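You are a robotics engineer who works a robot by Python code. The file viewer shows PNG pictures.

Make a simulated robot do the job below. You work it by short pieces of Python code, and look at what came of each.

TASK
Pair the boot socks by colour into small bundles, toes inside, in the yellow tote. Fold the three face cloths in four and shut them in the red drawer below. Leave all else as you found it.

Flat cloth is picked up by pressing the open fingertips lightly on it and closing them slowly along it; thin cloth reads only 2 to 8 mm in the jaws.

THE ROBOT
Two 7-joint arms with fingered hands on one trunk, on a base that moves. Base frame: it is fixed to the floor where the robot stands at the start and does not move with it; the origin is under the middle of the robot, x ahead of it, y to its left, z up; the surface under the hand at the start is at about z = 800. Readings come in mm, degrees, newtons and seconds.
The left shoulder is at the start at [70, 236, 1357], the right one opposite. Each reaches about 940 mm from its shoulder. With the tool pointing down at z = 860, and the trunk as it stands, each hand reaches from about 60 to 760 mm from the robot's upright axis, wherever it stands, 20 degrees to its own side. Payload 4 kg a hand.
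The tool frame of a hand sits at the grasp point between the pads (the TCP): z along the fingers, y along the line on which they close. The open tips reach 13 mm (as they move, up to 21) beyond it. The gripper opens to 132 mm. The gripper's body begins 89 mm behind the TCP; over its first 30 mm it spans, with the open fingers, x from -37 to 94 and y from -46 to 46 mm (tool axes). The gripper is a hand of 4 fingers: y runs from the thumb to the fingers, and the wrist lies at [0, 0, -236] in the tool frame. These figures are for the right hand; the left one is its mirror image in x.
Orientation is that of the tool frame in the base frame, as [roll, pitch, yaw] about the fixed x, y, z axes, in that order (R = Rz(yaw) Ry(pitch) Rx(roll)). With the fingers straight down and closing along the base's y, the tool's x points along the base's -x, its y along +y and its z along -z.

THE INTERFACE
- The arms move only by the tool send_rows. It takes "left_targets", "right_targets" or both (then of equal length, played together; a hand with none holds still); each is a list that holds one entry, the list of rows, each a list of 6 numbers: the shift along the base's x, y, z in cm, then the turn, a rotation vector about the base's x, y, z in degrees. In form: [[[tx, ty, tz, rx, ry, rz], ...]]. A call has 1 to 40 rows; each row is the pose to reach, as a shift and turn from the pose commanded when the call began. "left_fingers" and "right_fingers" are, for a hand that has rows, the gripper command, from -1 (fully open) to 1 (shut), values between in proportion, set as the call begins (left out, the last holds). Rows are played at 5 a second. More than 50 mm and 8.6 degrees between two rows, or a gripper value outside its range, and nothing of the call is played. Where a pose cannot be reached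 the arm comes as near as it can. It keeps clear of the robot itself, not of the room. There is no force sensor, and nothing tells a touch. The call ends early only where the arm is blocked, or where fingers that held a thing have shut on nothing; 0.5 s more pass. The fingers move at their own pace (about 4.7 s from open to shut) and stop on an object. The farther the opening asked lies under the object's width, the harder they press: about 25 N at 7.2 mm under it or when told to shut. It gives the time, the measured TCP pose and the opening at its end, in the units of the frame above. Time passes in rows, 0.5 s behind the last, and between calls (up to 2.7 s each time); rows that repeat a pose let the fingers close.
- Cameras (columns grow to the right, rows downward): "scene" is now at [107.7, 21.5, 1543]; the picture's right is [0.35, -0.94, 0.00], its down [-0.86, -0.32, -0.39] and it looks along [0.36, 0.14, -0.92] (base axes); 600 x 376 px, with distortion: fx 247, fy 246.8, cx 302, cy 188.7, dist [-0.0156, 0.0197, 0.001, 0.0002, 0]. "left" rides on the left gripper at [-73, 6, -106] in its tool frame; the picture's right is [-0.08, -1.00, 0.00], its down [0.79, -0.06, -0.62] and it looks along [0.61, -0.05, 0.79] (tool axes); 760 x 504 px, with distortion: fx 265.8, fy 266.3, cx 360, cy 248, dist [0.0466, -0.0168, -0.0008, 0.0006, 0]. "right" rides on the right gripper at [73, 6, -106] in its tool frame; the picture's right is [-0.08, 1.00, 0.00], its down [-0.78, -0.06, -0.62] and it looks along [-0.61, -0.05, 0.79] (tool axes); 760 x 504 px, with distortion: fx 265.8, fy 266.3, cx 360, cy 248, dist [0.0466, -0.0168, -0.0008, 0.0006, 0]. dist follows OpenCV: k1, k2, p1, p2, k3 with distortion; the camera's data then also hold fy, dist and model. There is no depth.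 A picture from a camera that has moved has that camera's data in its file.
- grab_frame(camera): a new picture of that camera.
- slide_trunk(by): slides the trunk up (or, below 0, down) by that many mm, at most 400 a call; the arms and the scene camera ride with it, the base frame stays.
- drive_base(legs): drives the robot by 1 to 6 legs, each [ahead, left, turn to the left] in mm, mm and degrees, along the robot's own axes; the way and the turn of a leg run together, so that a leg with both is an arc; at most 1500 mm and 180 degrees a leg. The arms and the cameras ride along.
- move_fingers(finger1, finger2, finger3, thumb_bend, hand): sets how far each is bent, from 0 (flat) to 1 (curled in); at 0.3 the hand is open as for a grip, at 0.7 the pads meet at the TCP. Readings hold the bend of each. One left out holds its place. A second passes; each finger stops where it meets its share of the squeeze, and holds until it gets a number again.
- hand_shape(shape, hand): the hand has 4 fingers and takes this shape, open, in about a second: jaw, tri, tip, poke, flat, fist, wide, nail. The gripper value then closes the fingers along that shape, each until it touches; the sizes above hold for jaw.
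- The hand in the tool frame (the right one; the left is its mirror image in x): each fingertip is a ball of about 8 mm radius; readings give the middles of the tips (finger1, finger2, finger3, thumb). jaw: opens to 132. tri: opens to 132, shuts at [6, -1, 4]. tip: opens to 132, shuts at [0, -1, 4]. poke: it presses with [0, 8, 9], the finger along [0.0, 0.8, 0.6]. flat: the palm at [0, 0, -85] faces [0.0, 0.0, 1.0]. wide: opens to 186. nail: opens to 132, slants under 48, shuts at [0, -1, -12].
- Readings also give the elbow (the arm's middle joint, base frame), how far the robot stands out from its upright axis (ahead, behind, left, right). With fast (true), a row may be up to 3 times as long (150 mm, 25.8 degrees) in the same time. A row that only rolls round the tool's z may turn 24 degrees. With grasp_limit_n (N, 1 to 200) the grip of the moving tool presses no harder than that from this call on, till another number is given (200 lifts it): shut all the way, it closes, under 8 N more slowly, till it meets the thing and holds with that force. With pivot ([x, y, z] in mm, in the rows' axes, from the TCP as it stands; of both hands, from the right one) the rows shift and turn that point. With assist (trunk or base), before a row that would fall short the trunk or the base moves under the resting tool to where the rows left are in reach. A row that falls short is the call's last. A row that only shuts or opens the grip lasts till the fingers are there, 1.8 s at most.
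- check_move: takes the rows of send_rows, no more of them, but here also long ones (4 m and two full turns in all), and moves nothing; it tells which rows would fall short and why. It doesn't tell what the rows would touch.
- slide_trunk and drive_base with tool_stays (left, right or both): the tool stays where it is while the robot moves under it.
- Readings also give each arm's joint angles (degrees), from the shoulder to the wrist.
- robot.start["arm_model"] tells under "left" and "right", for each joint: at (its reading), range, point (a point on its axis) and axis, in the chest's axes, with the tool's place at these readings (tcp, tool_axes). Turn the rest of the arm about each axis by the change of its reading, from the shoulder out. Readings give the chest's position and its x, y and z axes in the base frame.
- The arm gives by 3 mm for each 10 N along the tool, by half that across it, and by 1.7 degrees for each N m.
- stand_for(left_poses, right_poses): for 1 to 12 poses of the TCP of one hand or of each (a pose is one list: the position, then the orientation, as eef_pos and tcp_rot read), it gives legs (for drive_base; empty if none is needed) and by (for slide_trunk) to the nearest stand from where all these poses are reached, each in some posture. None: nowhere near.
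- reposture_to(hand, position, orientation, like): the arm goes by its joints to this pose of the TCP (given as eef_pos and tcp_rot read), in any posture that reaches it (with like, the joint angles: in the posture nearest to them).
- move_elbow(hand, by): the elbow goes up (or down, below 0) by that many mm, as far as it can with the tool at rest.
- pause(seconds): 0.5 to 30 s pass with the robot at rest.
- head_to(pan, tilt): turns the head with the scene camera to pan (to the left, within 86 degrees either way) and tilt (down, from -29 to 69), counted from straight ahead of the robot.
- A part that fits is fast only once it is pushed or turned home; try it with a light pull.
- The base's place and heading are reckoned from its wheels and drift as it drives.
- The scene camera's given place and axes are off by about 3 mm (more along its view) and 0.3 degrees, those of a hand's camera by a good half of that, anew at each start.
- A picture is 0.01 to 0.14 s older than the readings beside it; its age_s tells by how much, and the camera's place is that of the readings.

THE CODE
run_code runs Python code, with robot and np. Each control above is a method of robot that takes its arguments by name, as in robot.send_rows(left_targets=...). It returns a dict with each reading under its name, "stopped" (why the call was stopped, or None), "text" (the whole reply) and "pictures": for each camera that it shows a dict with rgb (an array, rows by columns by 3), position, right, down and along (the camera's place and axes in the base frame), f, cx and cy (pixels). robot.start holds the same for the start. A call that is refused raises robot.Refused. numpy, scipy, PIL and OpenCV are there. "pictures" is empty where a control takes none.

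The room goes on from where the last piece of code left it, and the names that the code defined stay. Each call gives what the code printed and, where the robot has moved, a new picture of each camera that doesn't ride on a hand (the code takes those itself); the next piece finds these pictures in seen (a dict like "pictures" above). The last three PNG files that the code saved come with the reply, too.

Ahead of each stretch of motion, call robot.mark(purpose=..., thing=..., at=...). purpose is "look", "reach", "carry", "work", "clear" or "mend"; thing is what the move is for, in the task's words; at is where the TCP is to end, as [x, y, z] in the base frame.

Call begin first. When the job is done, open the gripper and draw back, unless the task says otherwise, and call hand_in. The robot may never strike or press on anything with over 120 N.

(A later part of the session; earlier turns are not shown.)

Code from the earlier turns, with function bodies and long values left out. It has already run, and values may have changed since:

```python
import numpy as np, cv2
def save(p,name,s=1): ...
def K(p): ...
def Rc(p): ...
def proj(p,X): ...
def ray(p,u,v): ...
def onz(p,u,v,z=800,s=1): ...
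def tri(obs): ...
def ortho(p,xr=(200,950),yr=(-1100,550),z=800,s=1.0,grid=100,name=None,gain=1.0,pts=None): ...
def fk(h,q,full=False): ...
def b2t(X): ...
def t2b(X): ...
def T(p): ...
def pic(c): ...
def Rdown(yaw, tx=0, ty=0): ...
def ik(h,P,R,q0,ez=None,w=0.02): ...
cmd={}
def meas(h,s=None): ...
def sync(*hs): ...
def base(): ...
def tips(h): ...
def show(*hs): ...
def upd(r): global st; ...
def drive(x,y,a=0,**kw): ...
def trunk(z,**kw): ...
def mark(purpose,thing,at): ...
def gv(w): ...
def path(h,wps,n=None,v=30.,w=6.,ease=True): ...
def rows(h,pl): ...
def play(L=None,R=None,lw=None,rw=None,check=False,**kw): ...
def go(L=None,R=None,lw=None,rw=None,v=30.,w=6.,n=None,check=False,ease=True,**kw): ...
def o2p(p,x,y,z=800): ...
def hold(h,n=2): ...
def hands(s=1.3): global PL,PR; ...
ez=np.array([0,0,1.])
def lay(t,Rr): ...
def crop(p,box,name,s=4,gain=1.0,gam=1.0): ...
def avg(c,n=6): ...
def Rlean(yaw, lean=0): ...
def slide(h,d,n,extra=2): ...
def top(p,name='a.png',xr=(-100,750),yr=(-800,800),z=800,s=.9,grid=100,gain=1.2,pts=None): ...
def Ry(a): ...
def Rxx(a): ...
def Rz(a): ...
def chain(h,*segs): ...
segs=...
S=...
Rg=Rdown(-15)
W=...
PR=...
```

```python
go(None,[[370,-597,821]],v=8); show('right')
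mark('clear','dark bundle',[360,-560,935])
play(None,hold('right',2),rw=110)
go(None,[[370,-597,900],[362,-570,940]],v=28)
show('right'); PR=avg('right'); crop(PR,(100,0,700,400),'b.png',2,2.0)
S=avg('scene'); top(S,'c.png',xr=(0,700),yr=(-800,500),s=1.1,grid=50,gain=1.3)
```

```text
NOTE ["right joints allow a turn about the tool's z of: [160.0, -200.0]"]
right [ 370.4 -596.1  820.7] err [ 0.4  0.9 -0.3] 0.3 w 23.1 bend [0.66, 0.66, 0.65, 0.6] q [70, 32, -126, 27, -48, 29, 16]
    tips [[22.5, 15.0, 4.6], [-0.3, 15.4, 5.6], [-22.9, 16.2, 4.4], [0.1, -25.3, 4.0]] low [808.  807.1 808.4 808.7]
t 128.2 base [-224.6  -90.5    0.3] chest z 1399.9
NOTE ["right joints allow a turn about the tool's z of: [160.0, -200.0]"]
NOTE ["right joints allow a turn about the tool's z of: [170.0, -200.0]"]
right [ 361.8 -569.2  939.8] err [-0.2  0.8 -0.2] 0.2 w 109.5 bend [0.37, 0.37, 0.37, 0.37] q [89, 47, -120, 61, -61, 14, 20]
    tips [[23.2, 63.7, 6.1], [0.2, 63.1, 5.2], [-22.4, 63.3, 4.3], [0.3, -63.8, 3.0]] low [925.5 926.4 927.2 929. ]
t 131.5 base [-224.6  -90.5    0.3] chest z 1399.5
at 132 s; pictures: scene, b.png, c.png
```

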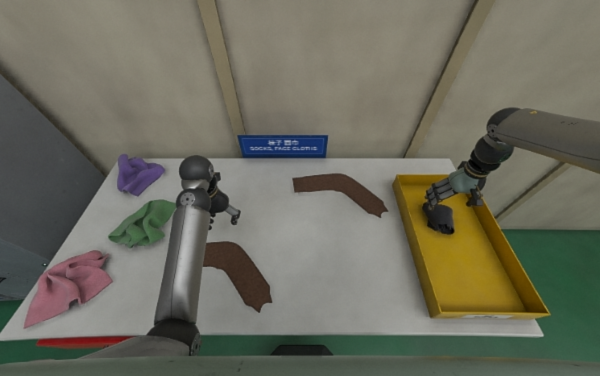

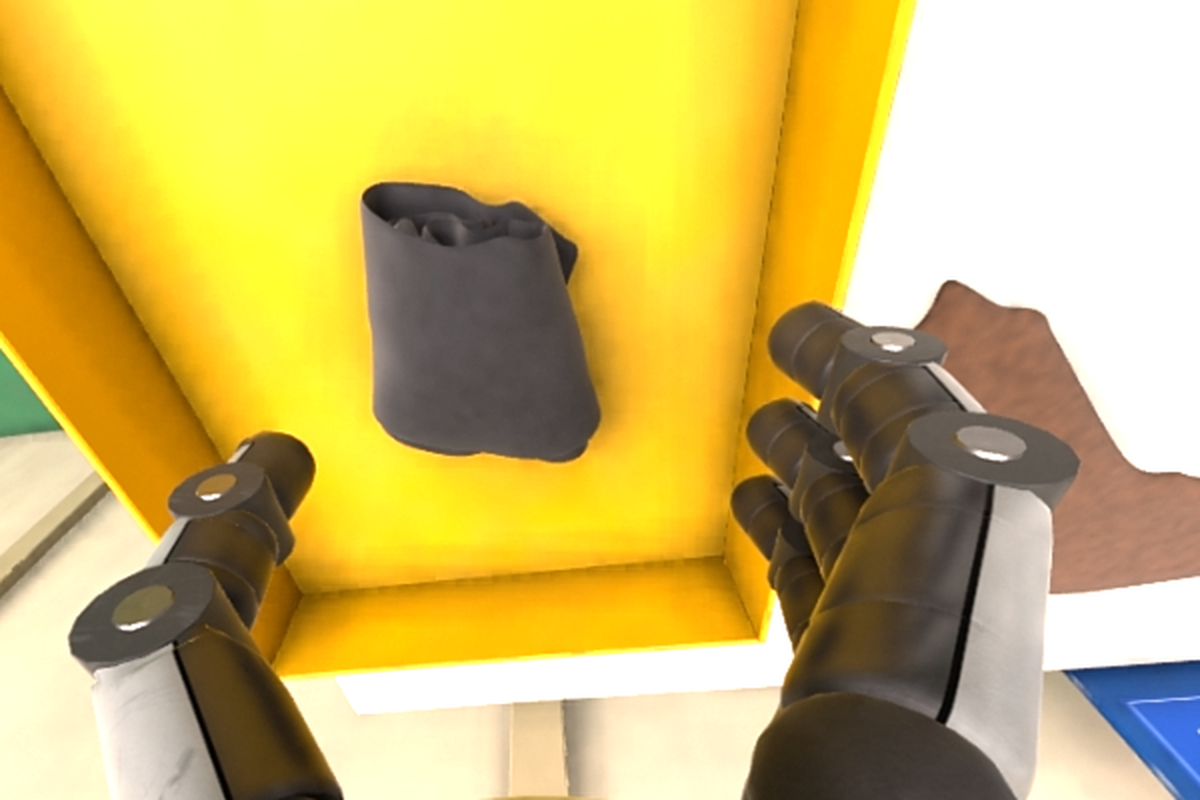

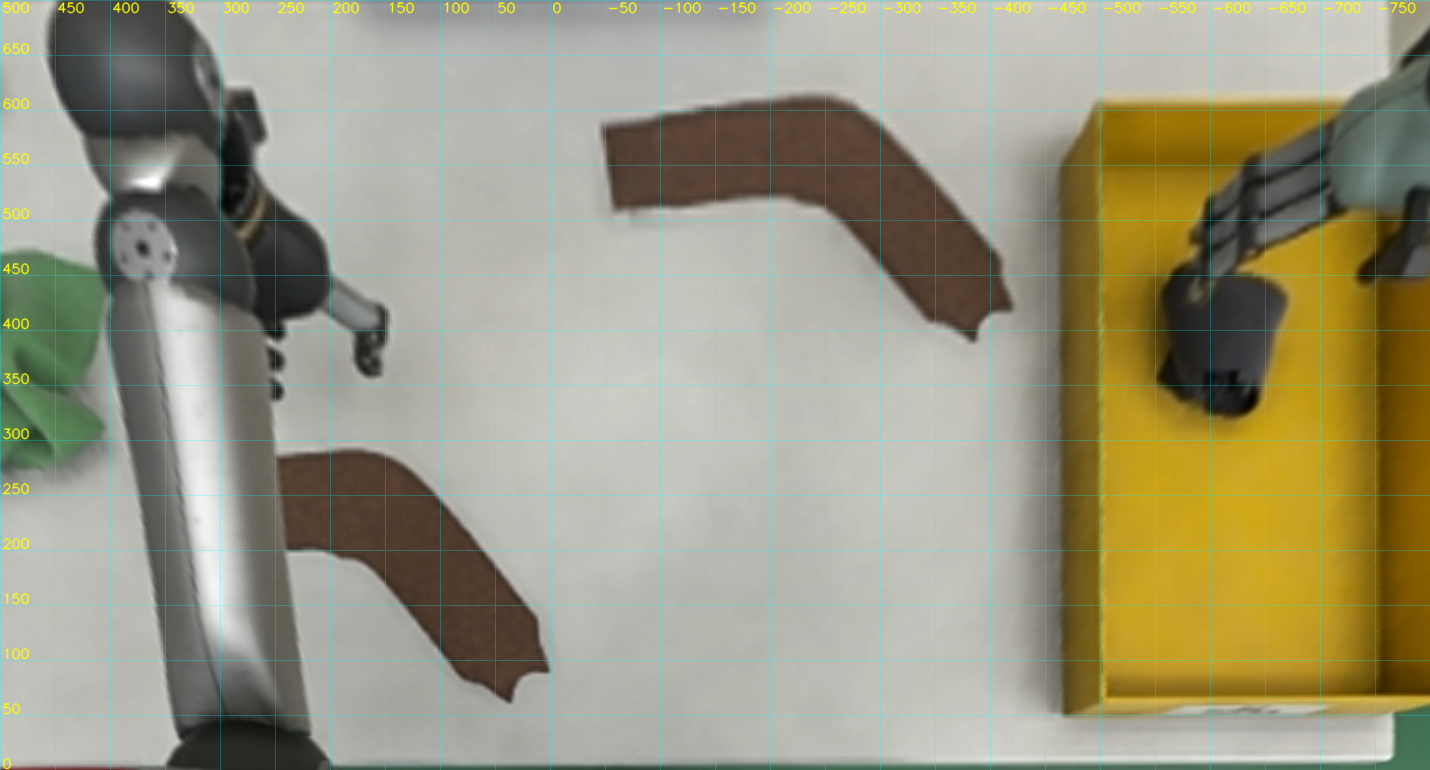

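```python
mark('reach','far brown sock, cuff and toe',[450,-364,813])
drive(-75,-220,0)
show()
L=[([553,-105,872],Rdown(6))]; R=[([475,-520,935],Rdown(-30)),([450,-364,872],Rdown(-47))]
if go(L,R,check=True):
    go(L,R,lw=54,rw=54); show()
    PL=avg('left',3);PR=avg('right',3)
    top(PL,'a.png',xr=(350,700),yr=(-450,50),s=2,grid=50,gain=1.3,z=803,pts=tips('left'));top(PR,'b.png',xr=(350,700),yr=(-450,50),s=2,grid=50,gain=1.3,z=803,pts=tips('right'));
```

```text
left [450.3  29.8 926.7] err [0. 0. 0.] 0.0 w 55.3 bend [0.53, 0.53, 0.53, 0.53] q [13, 1, 2, 98, 0, -110, 85]
    tips [[-23.0, 36.4, 4.4], [-0.4, 35.9, 6.0], [23.3, 35.1, 5.1], [-0.4, -37.5, 4.1]] low [914.6 913.  913.8 914.3]
right [ 507.9 -703.8  939.4] err [0. 0. 0.] 0.0 w 109.5 bend [0.37, 0.37, 0.37, 0.37] q [89, 48, -120, 61, -62, 14, 20]
    tips [[23.2, 63.7, 6.1], [0.2, 63.1, 5.2], [-22.4, 63.3, 4.3], [0.3, -63.8, 3.0]] low [925.1 926.  926.8 928.6]
t 133.7 base [ -79.7 -222.    -0.1] chest z 1399.4
every row is in reach
NOTE ["left joints allow a turn about the tool's z of: [360.0, -120.0]", "right joints allow a turn about the tool's z of: [80.0, -290.0]"]
left [ 552.9 -102.   871.1] err [-0.1  3.  -0.9] 0.3 w 53.9 bend [0.54, 0.54, 0.54, 0.54] q [31, -6, -11, 62, 8, -93, 101]
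    tips [[-22.5, 34.8, 4.9], [0.0, 35.2, 5.0], [23.3, 35.1, 5.1], [0.1, -37.1, 4.3]] low [858.1 858.  857.9 858.9]
right [ 450.1 -362.5  872. ] err [ 0.1  1.5 -0. ] 0.5 w 54.2 bend [0.54, 0.54, 0.54, 0.53] q [74, 25, -105, 81, -67, -11, 102]
    tips [[23.1, 34.6, 5.3], [-0.4, 34.8, 5.2], [-22.4, 35.4, 4.5], [-0.2, -36.7, 3.5]] low [858.5 858.7 859.4 860.6]
t 137.8 base [ -79.8 -222.    -0.1] chest z 1400.1
at 138 s; pictures: scene, a.png, b.png
```

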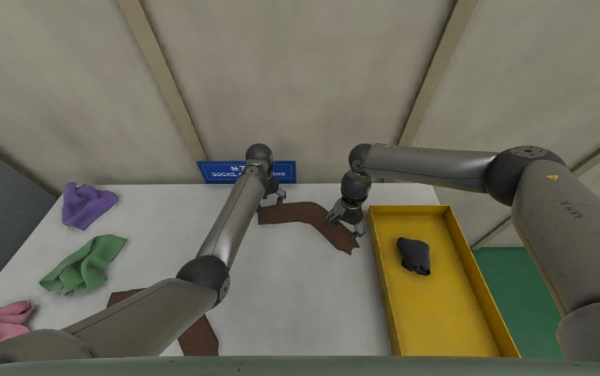

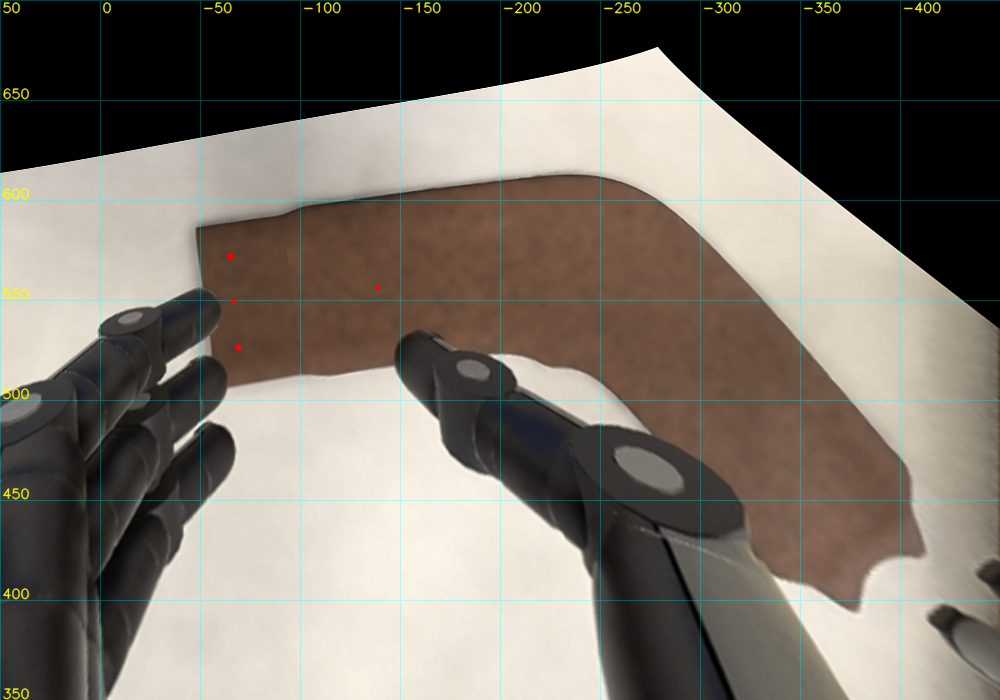

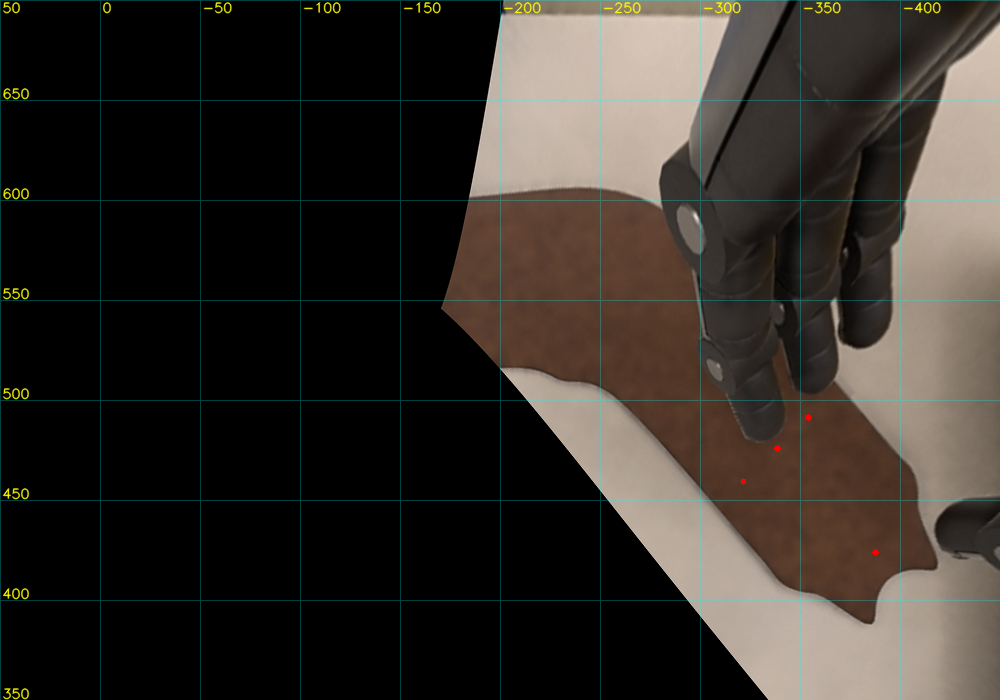

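```python
sync()
print([k for k in robot.grab_frame(camera='scene').keys()])
dl=np.array([-.1,.995,0]);dr=np.array([-.73,-.68,0])
go([[553,-102,835],[553,-102,812.5]],[[452,-361,835],[452,-361,812.5]],v=14); show()
play(slide('left',-dl*22,9,2),slide('right',-dr*22,9,2),lw=0,rw=0,grasp_limit_n=12); show()
mark('carry','brown sock onto its mate',[135,72,820])
go([cmd['left'][0]+ez*25,cmd['left'][0]+ez*118-dl*5],[cmd['right'][0]+ez*25,cmd['right'][0]+ez*118-dr*5],v=22)
show(); hands()
```

```text
['stopped', 'text', 'taken', 'pictures']
NOTE ["left joints allow a turn about the tool's z of: [360.0, -90.0]", "right joints allow a turn about the tool's z of: [260.0, -290.0]"]
left [ 552.8 -102.4  815.2] err [-0.2 -0.4  2.7] 0.1 w 53.9 bend [0.54, 0.54, 0.54, 0.54] q [33, -7, -9, 50, 8, -83, 100]
    tips [[-22.5, 34.8, 4.9], [0.0, 35.2, 5.0], [23.3, 35.1, 5.1], [0.1, -37.1, 4.3]] low [802.2 802.1 802.  803. ]
right [ 452.8 -360.6  814.2] err [0.8 0.4 1.7] 0.3 w 54.2 bend [0.54, 0.54, 0.54, 0.53] q [70, 21, -108, 71, -60, -11, 97]
    tips [[23.1, 34.6, 5.3], [-0.4, 34.8, 5.2], [-22.4, 35.4, 4.5], [-0.2, -36.7, 3.5]] low [800.9 801.1 801.8 802.6]
t 139.5 base [ -79.8 -222.    -0.1] chest z 1399.2
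NOTE ["left joints allow a turn about the tool's z of: [350.0, -70.0]", "right joints allow a turn about the tool's z of: [250.0, -290.0]"]
left [ 555.6 -124.7  815.7] err [ 0.4 -0.8  3.2] 0.3 w 0.0 bend [0.72, 0.68, 0.7, 0.7] q [34, -9, -11, 47, 9, -82, 101]
    tips [[-23.2, 3.8, 6.0], [0.3, 10.1, 6.5], [22.8, 6.9, 5.0], [-0.4, -9.4, 3.7]] low [801.7 801.2 802.6 804. ]
right [ 468.1 -345.8  814.5] err [0.  0.3 2. ] 0.5 w 3.1 bend [0.7, 0.7, 0.7, 0.68] q [69, 17, -108, 66, -60, -9, 96]
    tips [[23.1, 9.5, 5.8], [-0.3, 8.9, 5.2], [-23.5, 8.0, 4.9], [0.5, -11.7, 4.0]] low [800.7 801.3 801.7 802.5]
t 142.2 base [ -79.8 -222.    -0.1] chest z 1399.1
NOTE ["left joints allow a turn about the tool's z of: [350.0, -130.0]", "right joints allow a turn about the tool's z of: [70.0, -300.0]"]
left [ 555.8 -128.8  930.8] err [0.1 0.  0.3] 0.3 w 0.0 bend [0.76, 0.66, 0.74, 0.7] q [33, -7, -15, 68, 12, -102, 101]
    tips [[-22.9, -5.7, 3.6], [0.0, 12.6, 7.2], [22.6, -1.6, 2.8], [0.3, -6.4, 2.9]] low [919.2 915.6 920.  919.9]
right [ 471.8 -343.5  930.9] err [ 0.1 -0.9  0.4] 0.5 w 0.0 bend [0.74, 0.68, 0.75, 0.7] q [80, 23, -102, 81, -73, -7, 105]
    tips [[23.0, -2.0, 2.3], [0.3, 11.2, 7.4], [-23.4, -3.1, 1.9], [-0.5, -7.1, 3.3]] low [920.6 915.5 921.  919.6]
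t 144.6 base [ -79.8 -222.    -0.1] chest z 1399.0
at 145 s; pictures: scene, left.png, right.png
```

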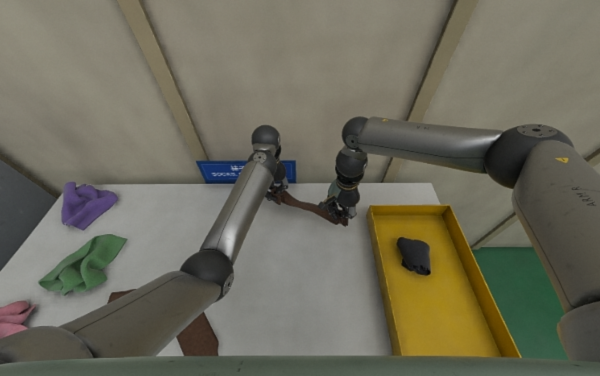

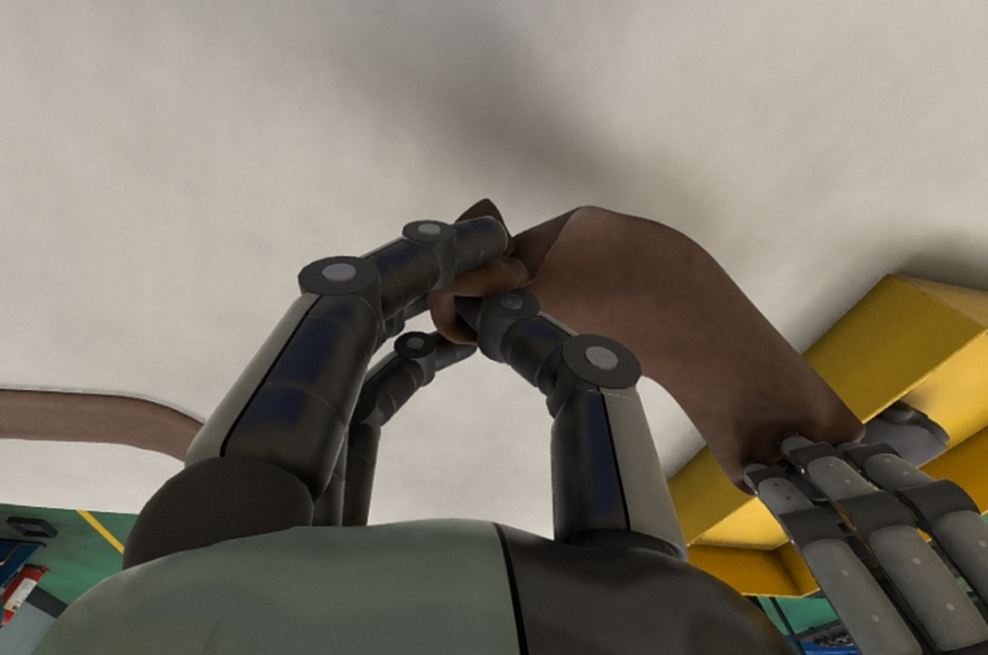

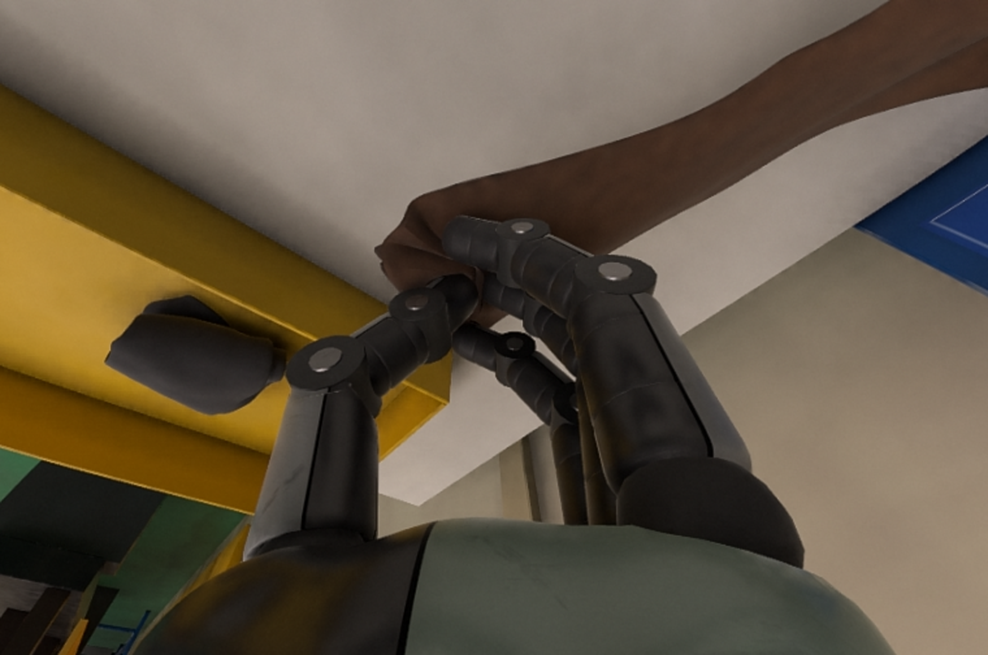

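```python
drive(-275,265,0)
show()
S=avg('scene',3); top(S,'a.png',xr=(-50,500),yr=(-150,550),s=1.8,grid=50,gain=1.4)
```

```text
left [352.4 359.1 930.4] err [0. 0. 0.] 0.0 w 0.0 bend [0.76, 0.66, 0.74, 0.7] q [33, -7, -15, 68, 12, -102, 101]
    tips [[-22.9, -5.7, 3.6], [0.0, 12.6, 7.2], [22.6, -1.6, 2.8], [0.3, -6.4, 2.9]] low [918.8 915.2 919.6 919.5]
right [270.6 143.7 930.9] err [0. 0. 0.] 0.0 w 0.0 bend [0.74, 0.68, 0.75, 0.7] q [80, 23, -102, 81, -73, -7, 105]
    tips [[23.0, -2.0, 2.3], [0.3, 11.2, 7.4], [-23.4, -3.1, 1.9], [-0.5, -7.1, 3.3]] low [920.6 915.5 921.  919.6]
t 150.9 base [-282.6  257.9    0.3] chest z 1399.0
at 151 s; pictures: scene, a.png
```

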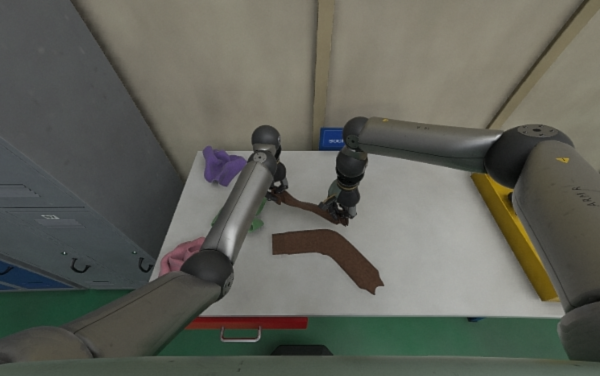

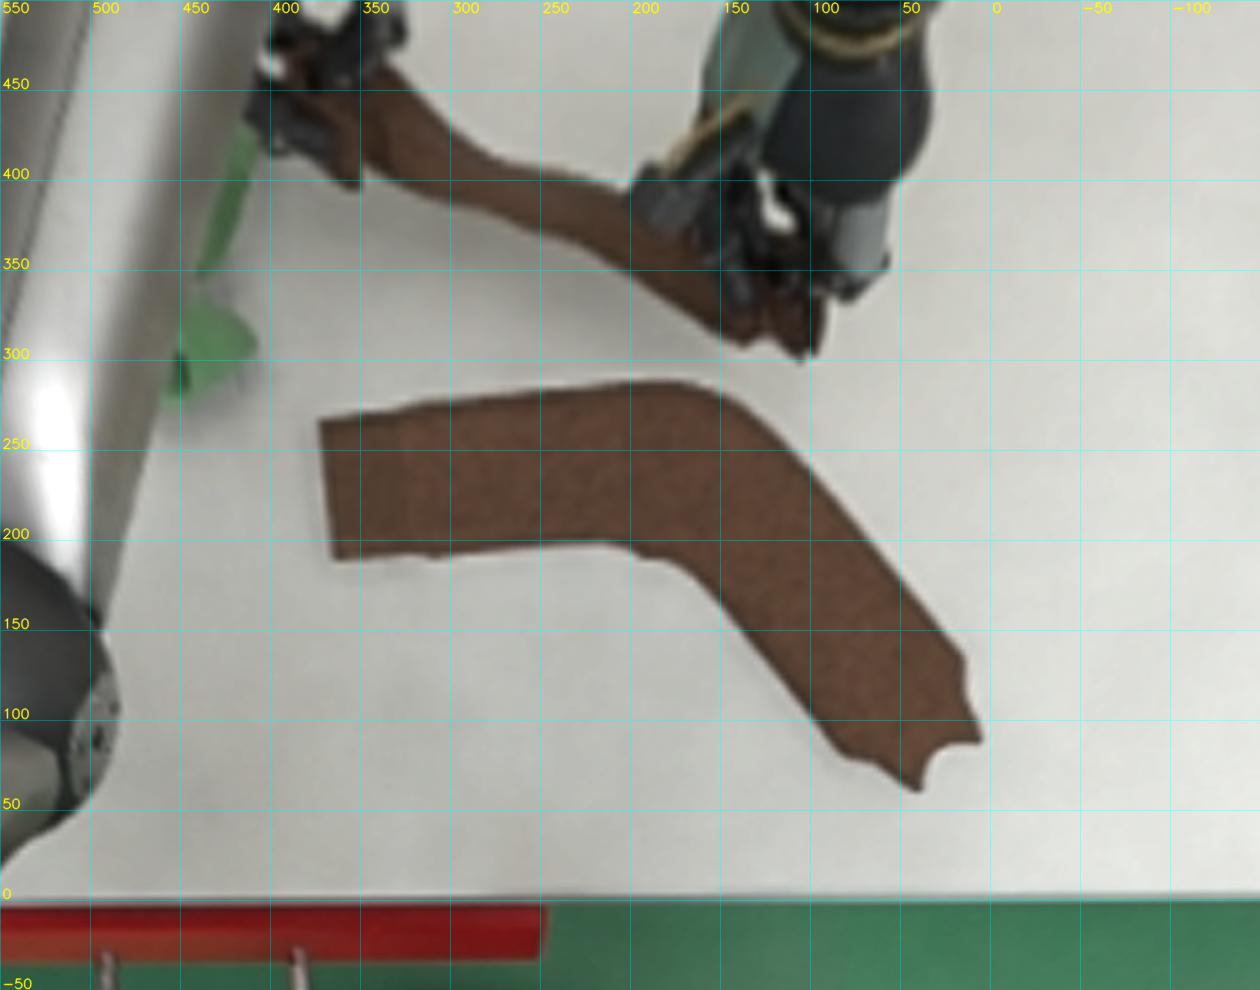

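```python
n=np.array([.917,-.398,0])
Lt=np.array([232,301,821.]);Rt=np.array([136,77,821.])
def lay(t,Rr): return [(t+80*n+95*ez,Rr),(t+45*n+58*ez,Rr),(t+12*n+22*ez,Rr),(t,Rr)]
if go(lay(Lt,Rdown(6)),lay(Rt,Rdown(-48)),v=18,check=True):
    go(lay(Lt,Rdown(6)),lay(Rt,Rdown(-48)),v=18)
    show(); hands()
    S=pic('scene'); top(S,'a.png',xr=(-50,500),yr=(-150,550),s=1.8,grid=50,gain=1.4)
```

```text
every row is in reach
NOTE ["left joints allow a turn about the tool's z of: [360.0, -30.0]", "right joints allow a turn about the tool's z of: [70.0, -290.0]"]
left [231.6 299.8 821.8] err [-0.4 -1.2  0.8] 0.1 w 0.0 bend [0.76, 0.66, 0.74, 0.7] q [15, -7, -27, 77, 18, -93, 105]
    tips [[-22.9, -5.7, 3.6], [0.0, 12.6, 7.2], [22.6, -1.6, 2.8], [0.3, -6.4, 2.9]] low [810.2 806.6 811.  810.9]
right [135.5  76.4 821.5] err [-0.5 -0.6  0.5] 0.3 w 0.0 bend [0.74, 0.67, 0.75, 0.7] q [67, 38, -108, 99, -60, -23, 107]
    tips [[22.9, -1.1, 2.6], [0.3, 11.2, 7.4], [-23.0, -3.5, 3.1], [-0.5, -7.1, 3.3]] low [811.  806.1 810.3 810.2]
t 157.6 base [-282.6  257.9    0.3] chest z 1398.2
at 158 s; pictures: scene, left.png, right.png, a.png
```

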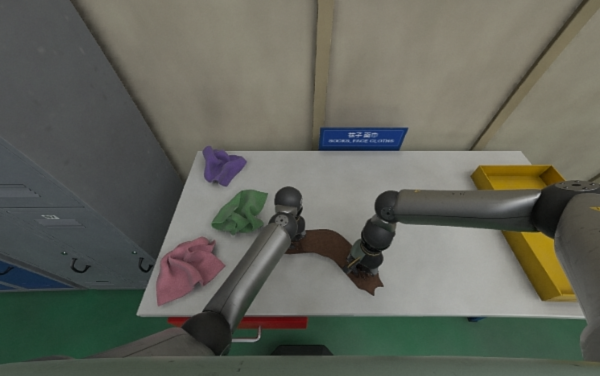

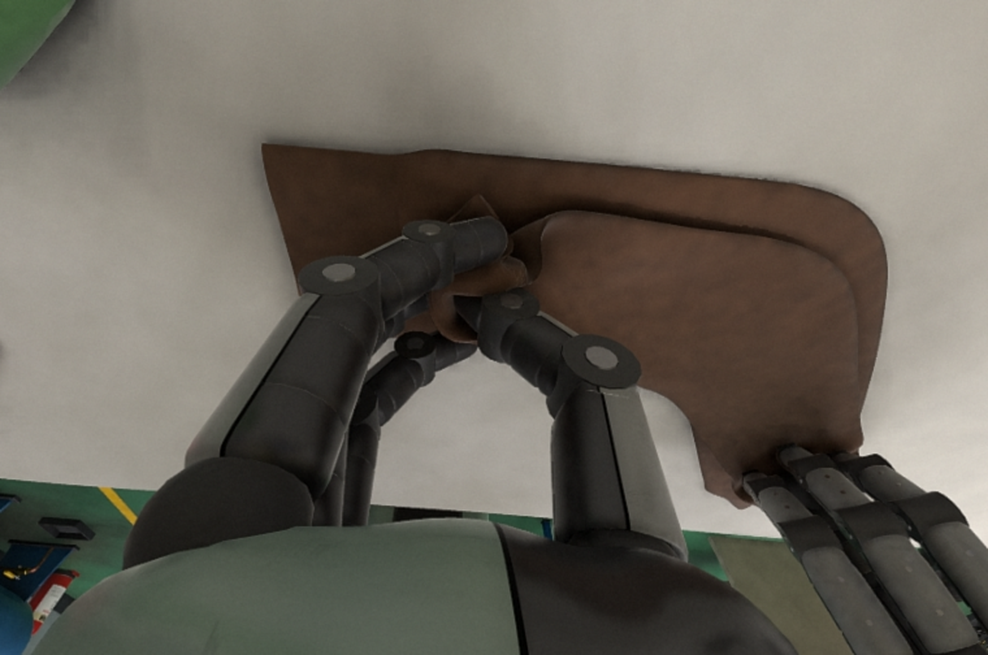

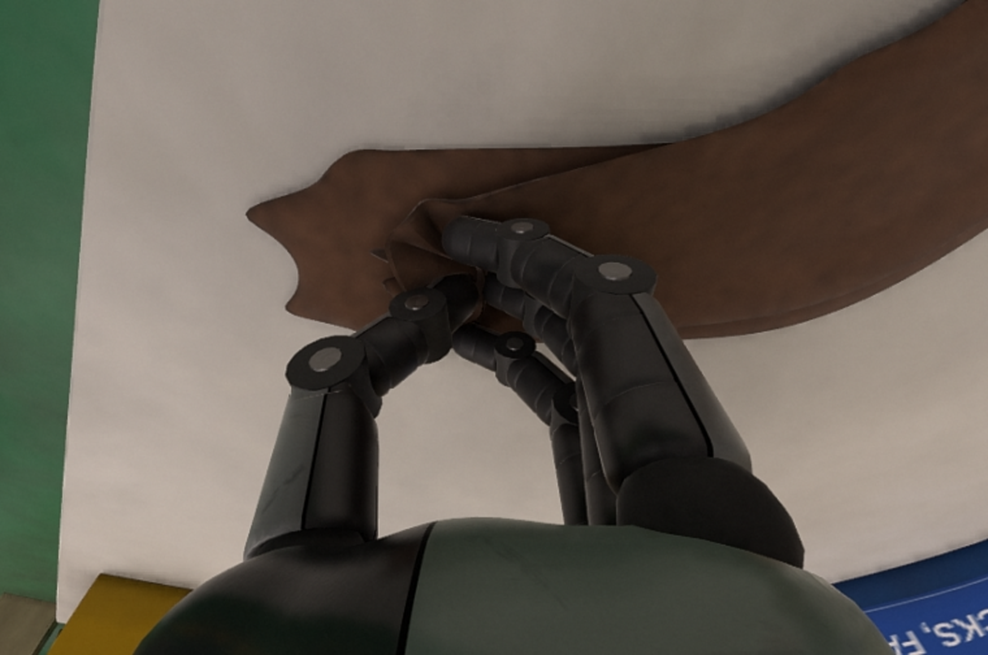

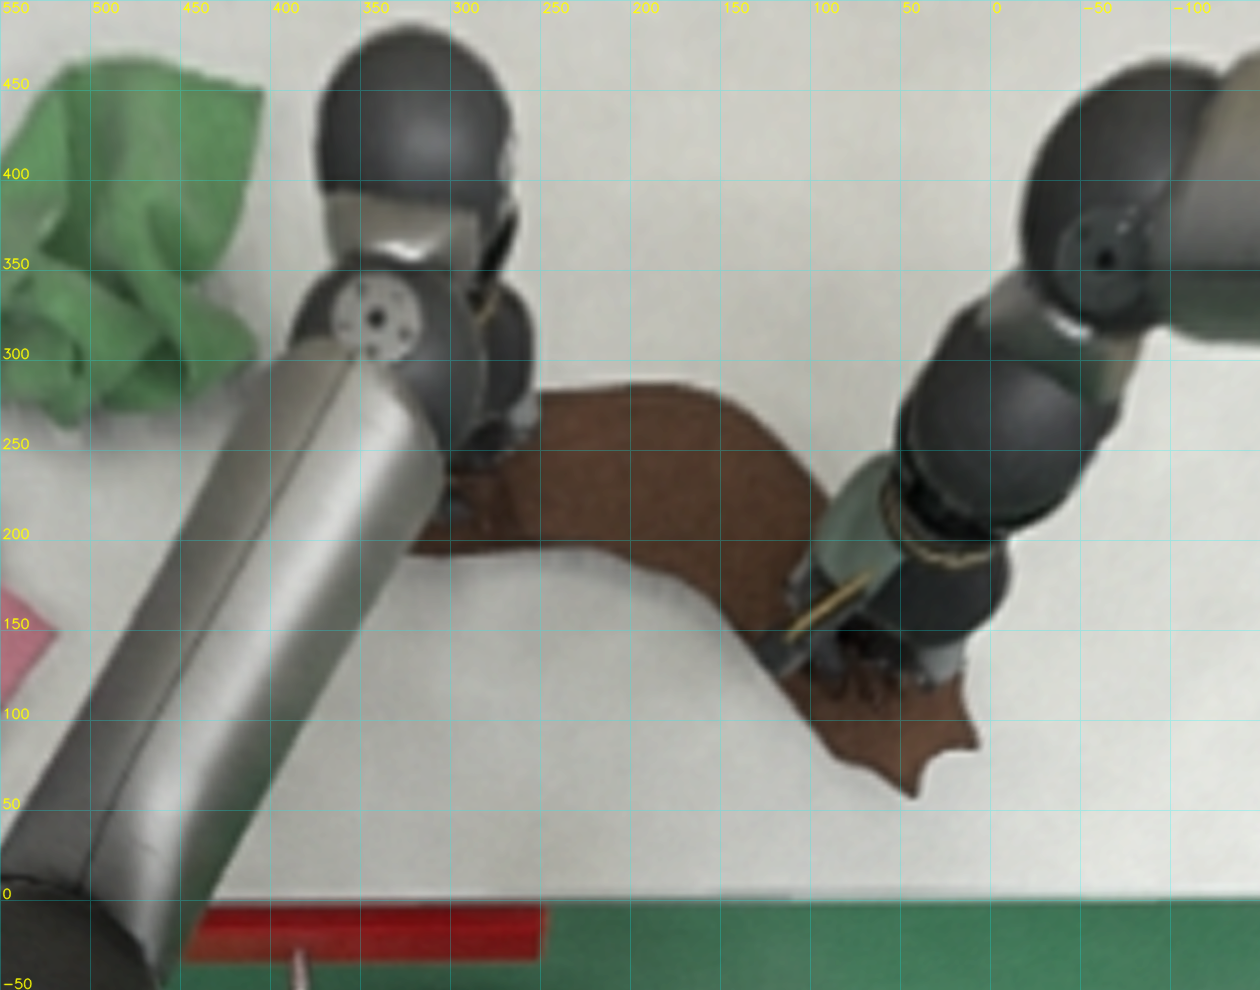

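```python
mark('clear','brown sock',[118,61,895])
L1=cmd['left'][0]+np.array([3,0,-5.]);R1=cmd['right'][0]+np.array([1,-1,-5.5])
Lp=[(L1+dl*min(22,2.4*(i-1)),cmd['left'][1]) for i in range(1,13)]
Rp=[(R1+dr*min(22,2.4*(i-1)),cmd['right'][1]) for i in range(1,13)]
for k in (8,24,48,70,80):
    Lp.append((Lp[11][0]+k*ez,cmd['left'][1]));Rp.append((Rp[11][0]+k*ez,cmd['right'][1]))
play(Lp,Rp,lw=58,rw=58)
show(); PL=avg('left',3);PR=avg('right',3)
top(PL,'a.png',xr=(30,330),yr=(-20,400),s=3,grid=50,gain=1.8,z=806);top(PR,'b.png',xr=(20,320),yr=(-50,250),s=3.3,grid=50,gain=2.2,z=805,pts=tips('right'));
```

```text
NOTE ["left joints allow a turn about the tool's z of: [70.0, -100.0]", "right joints allow a turn about the tool's z of: [60.0, -300.0]"]
left [232.5 322.5 896.8] err [-0.3 -0.4  0.8] 0.2 w 58.1 bend [0.53, 0.52, 0.53, 0.52] q [16, -2, -28, 90, 20, -105, 105]
    tips [[-23.3, 37.4, 5.4], [-0.3, 36.4, 4.4], [22.9, 35.6, 5.1], [0.2, -39.4, 3.8]] low [883.5 884.5 883.8 884.9]
right [121.5  61.2 895.6] err [0.5 0.1 0.1] 0.4 w 57.0 bend [0.52, 0.52, 0.53, 0.53] q [73, 44, -106, 113, -69, -22, 115]
    tips [[23.4, 36.8, 5.3], [0.1, 37.2, 4.7], [-22.7, 36.4, 5.1], [-0.3, -38.6, 3.8]] low [882.4 882.9 882.4 883.8]
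t 162.1 base [-282.6  257.9    0.3] chest z 1399.1
at 162 s; pictures: scene, a.png, b.png
```

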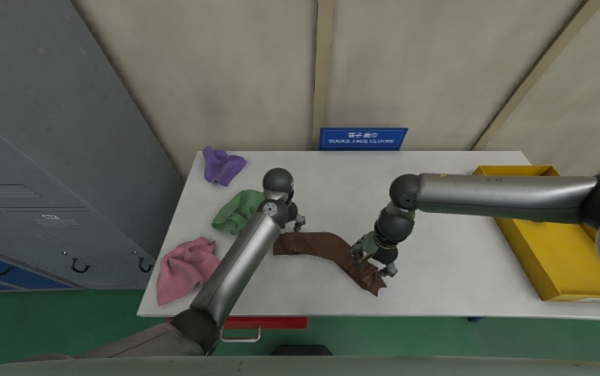

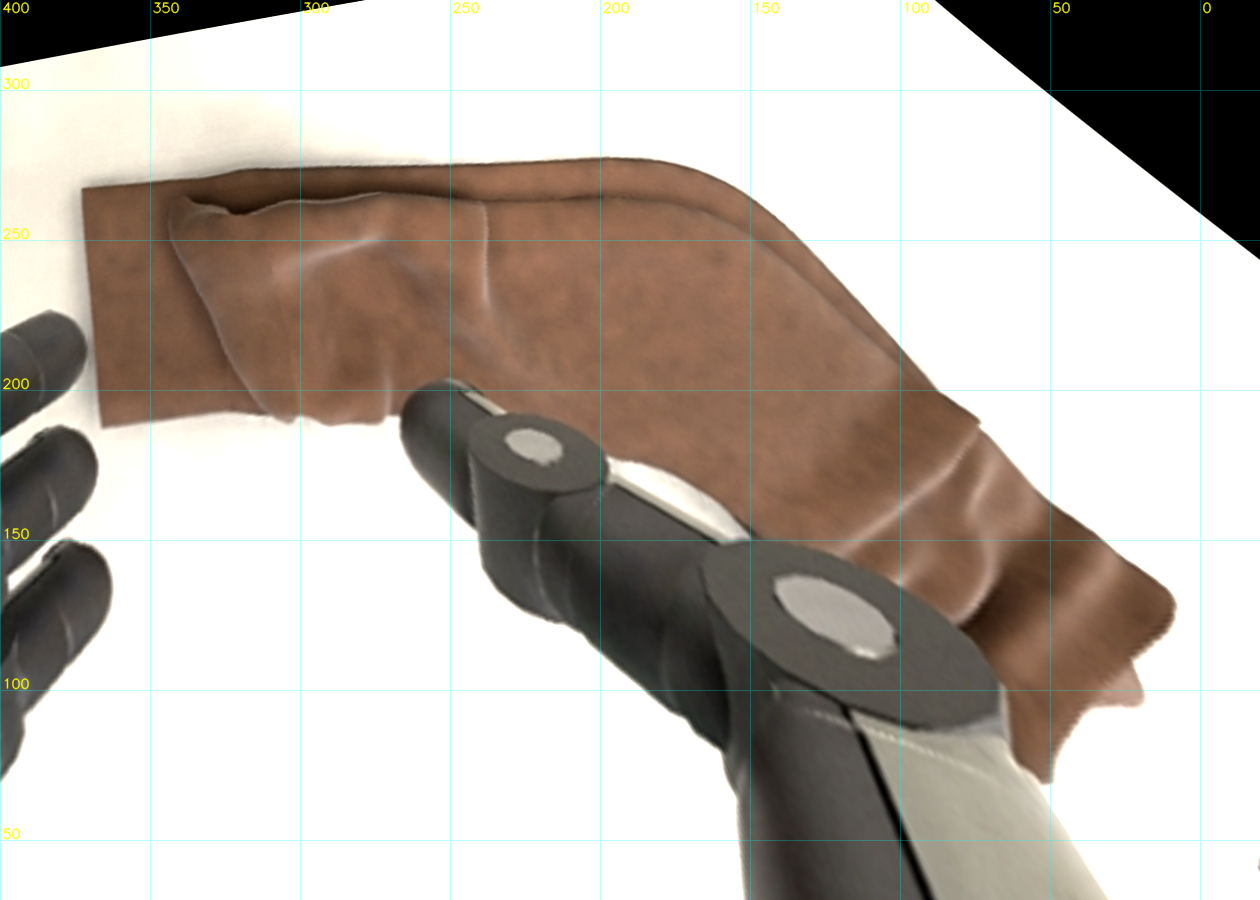

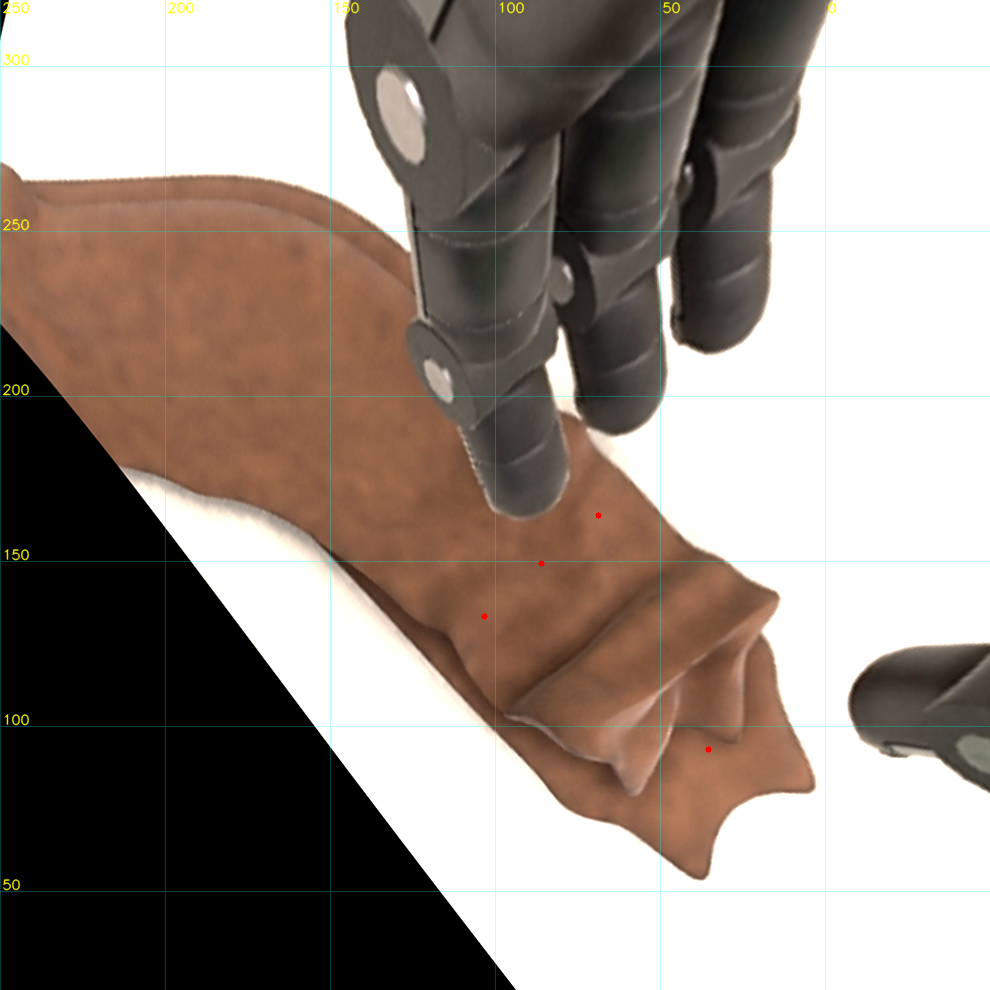

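```python
sync()
uf=np.array([.73,.68,0])
mark('reach','toes of the brown pair',[111,58,816])
go([[235,420,925],[240,520,935]],[([111,58,850],Rlean(-47,5)),([111,58,815],Rlean(-47,5))],v=20,n=12)
show('right')
play(None,slide('right',uf*25+ez*(-1.5),10,2),rw=0,grasp_limit_n=12)
show('right'); PR=pic('right'); crop(PR,(200,50,700,350),'a.png',2.5,2.0)
mark('work','fold the brown toes in',[203,142,834])
P=cmd['right'][0].copy()
go(None,[(P+uf*10+ez*25,Rlean(-47,4)),(P+uf*45+ez*52,Rlean(-47,0)),(P+uf*78+ez*46,Rlean(-47,-8)),(P+uf*100+ez*21,Rlean(-47,-14))],v=14)
show('right'); PR=avg('right',3); crop(PR,(150,30,700,350),'b.png',2.3,2.0)
```

```text
NOTE ["left joints allow a turn about the tool's z of: [140.0, -100.0]", "right joints allow a turn about the tool's z of: [80.0, -280.0]"]
right [110.   58.7 816.8] err [-1.   0.7  1.8] 0.5 w 57.0 bend [0.52, 0.52, 0.53, 0.53] q [64, 45, -110, 106, -52, -29, 101]
    tips [[23.4, 36.8, 5.3], [0.1, 37.2, 4.7], [-22.7, 36.4, 5.1], [0.6, -37.9, 3.2]] low [806.4 807.1 806.7 802.6]
t 165.1 base [-282.6  257.9    0.3] chest z 1399.8
NOTE ["right joints allow a turn about the tool's z of: [80.0, -290.0]"]
right [129.8  77.1 817.1] err [0.5 2.1 3.6] 0.2 w 0.3 bend [0.71, 0.7, 0.72, 0.67] q [64, 42, -108, 103, -53, -28, 102]
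    tips [[22.7, 3.7, 6.3], [-0.8, 7.5, 5.6], [-22.7, 2.8, 6.5], [0.5, -16.5, 3.8]] low [803.1 804.2 803.  803.8]
t 167.9 base [-282.6  257.9    0.3] chest z 1399.8
NOTE ["right joints allow a turn about the tool's z of: [70.0, -300.0]"]
right [202.1 143.7 834.3] err [-0.1  0.7 -0.2] 0.2 w 0.0 bend [0.73, 0.68, 0.74, 0.68] q [72, 11, -111, 67, -74, -4, 106]
    tips [[22.8, 0.2, 3.7], [1.3, 8.8, 7.3], [-23.1, -1.3, 3.9], [-0.3, -12.6, 3.2]] low [822.6 817.1 822.9 826.2]
t 171.6 base [-282.6  257.9    0.3] chest z 1399.0
at 172 s; pictures: scene, a.png, b.png
```

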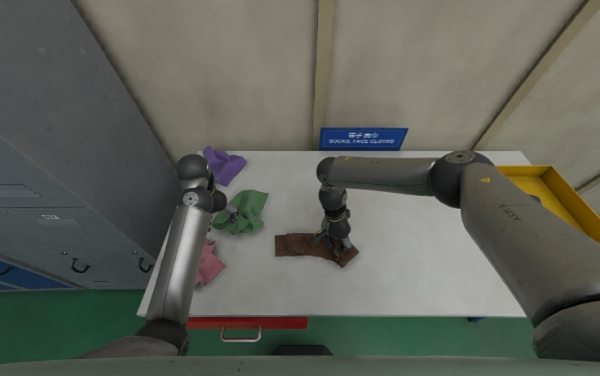

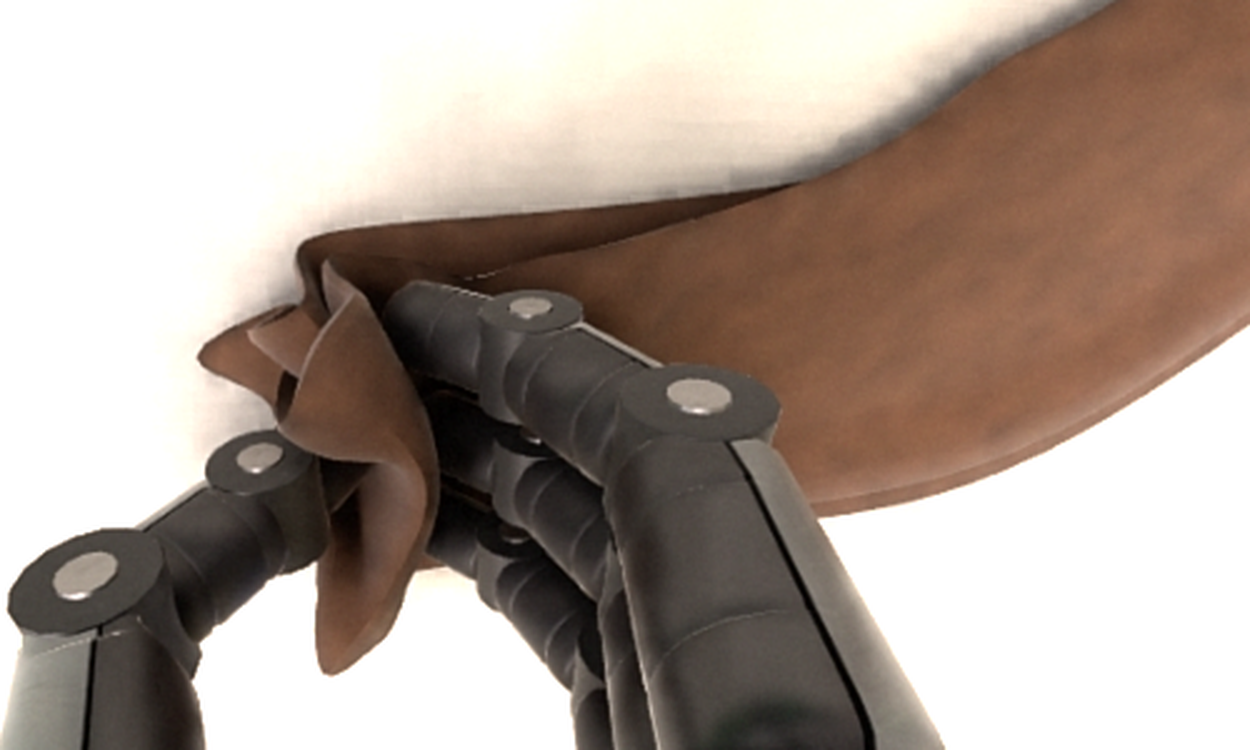

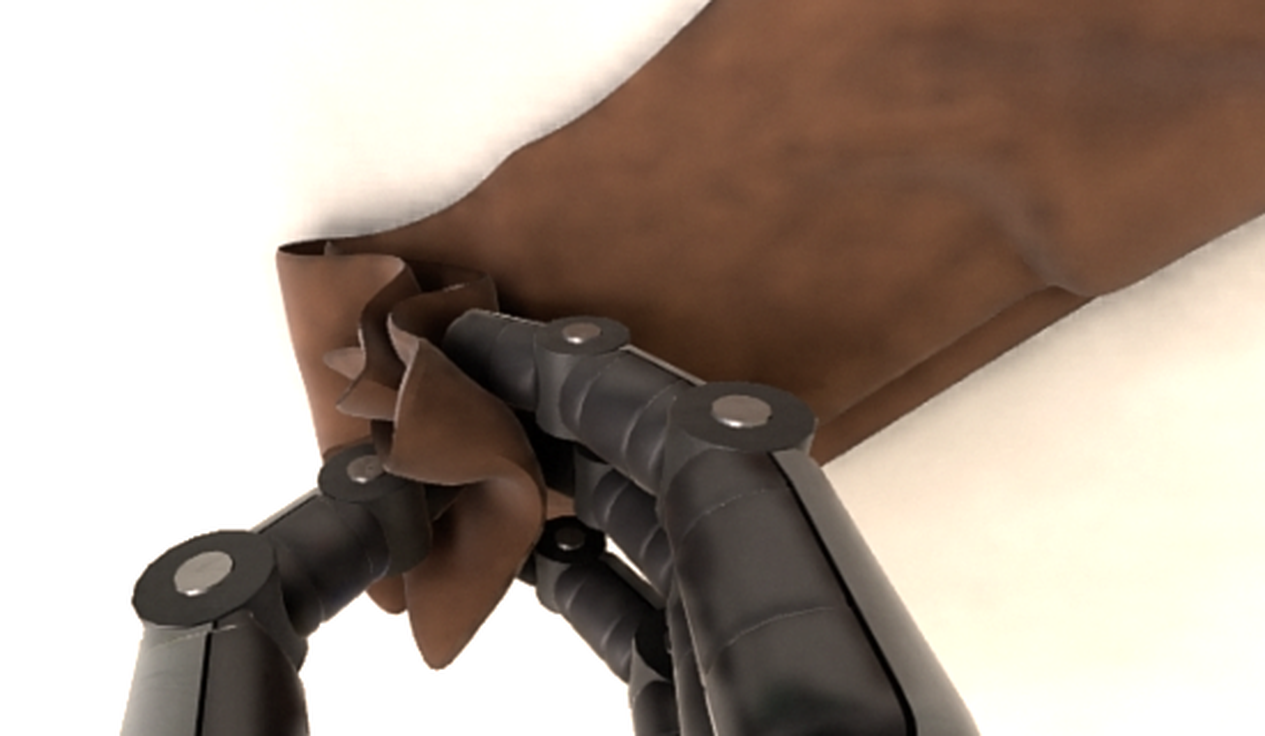

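```python
mark('clear','brown toes',[178,118,895])
P=cmd['right'][0].copy()
segs=[([(P+uf*32+ez*3,Rlean(-47,-8))],dict(n=7,ease=False)),([(P+uf*26+ez*40,Rlean(-47,-4)),([180,120,895],Rlean(-47,6))],dict(v=20))]
play(None,chain('right',*segs),rw=42)
show('right'); PR=avg('right',3)
top(PR,'b.png',xr=(80,330),yr=(20,320),s=3.8,grid=50,gain=2.2,z=808,pts=tips('right')); S=avg('scene',3); top(S,'c.png',xr=(80,330),yr=(20,420),s=3,grid=50,gain=1.5,z=808)
```

```text
NOTE ["right joints allow a turn about the tool's z of: [60.0, -300.0]"]
right [179.6 119.6 895.4] err [-0.4 -0.4  0.4] 0.2 w 42.3 bend [0.57, 0.57, 0.57, 0.57] q [75, 36, -107, 105, -62, -20, 112]
    tips [[23.4, 28.9, 4.9], [-0.6, 29.2, 5.8], [-23.1, 29.0, 4.9], [-0.4, -30.7, 2.8]] low [885.5 884.7 885.7 881.4]
t 174.9 base [-282.6  257.9    0.3] chest z 1398.8
at 175 s; pictures: scene, b.png, c.png
```

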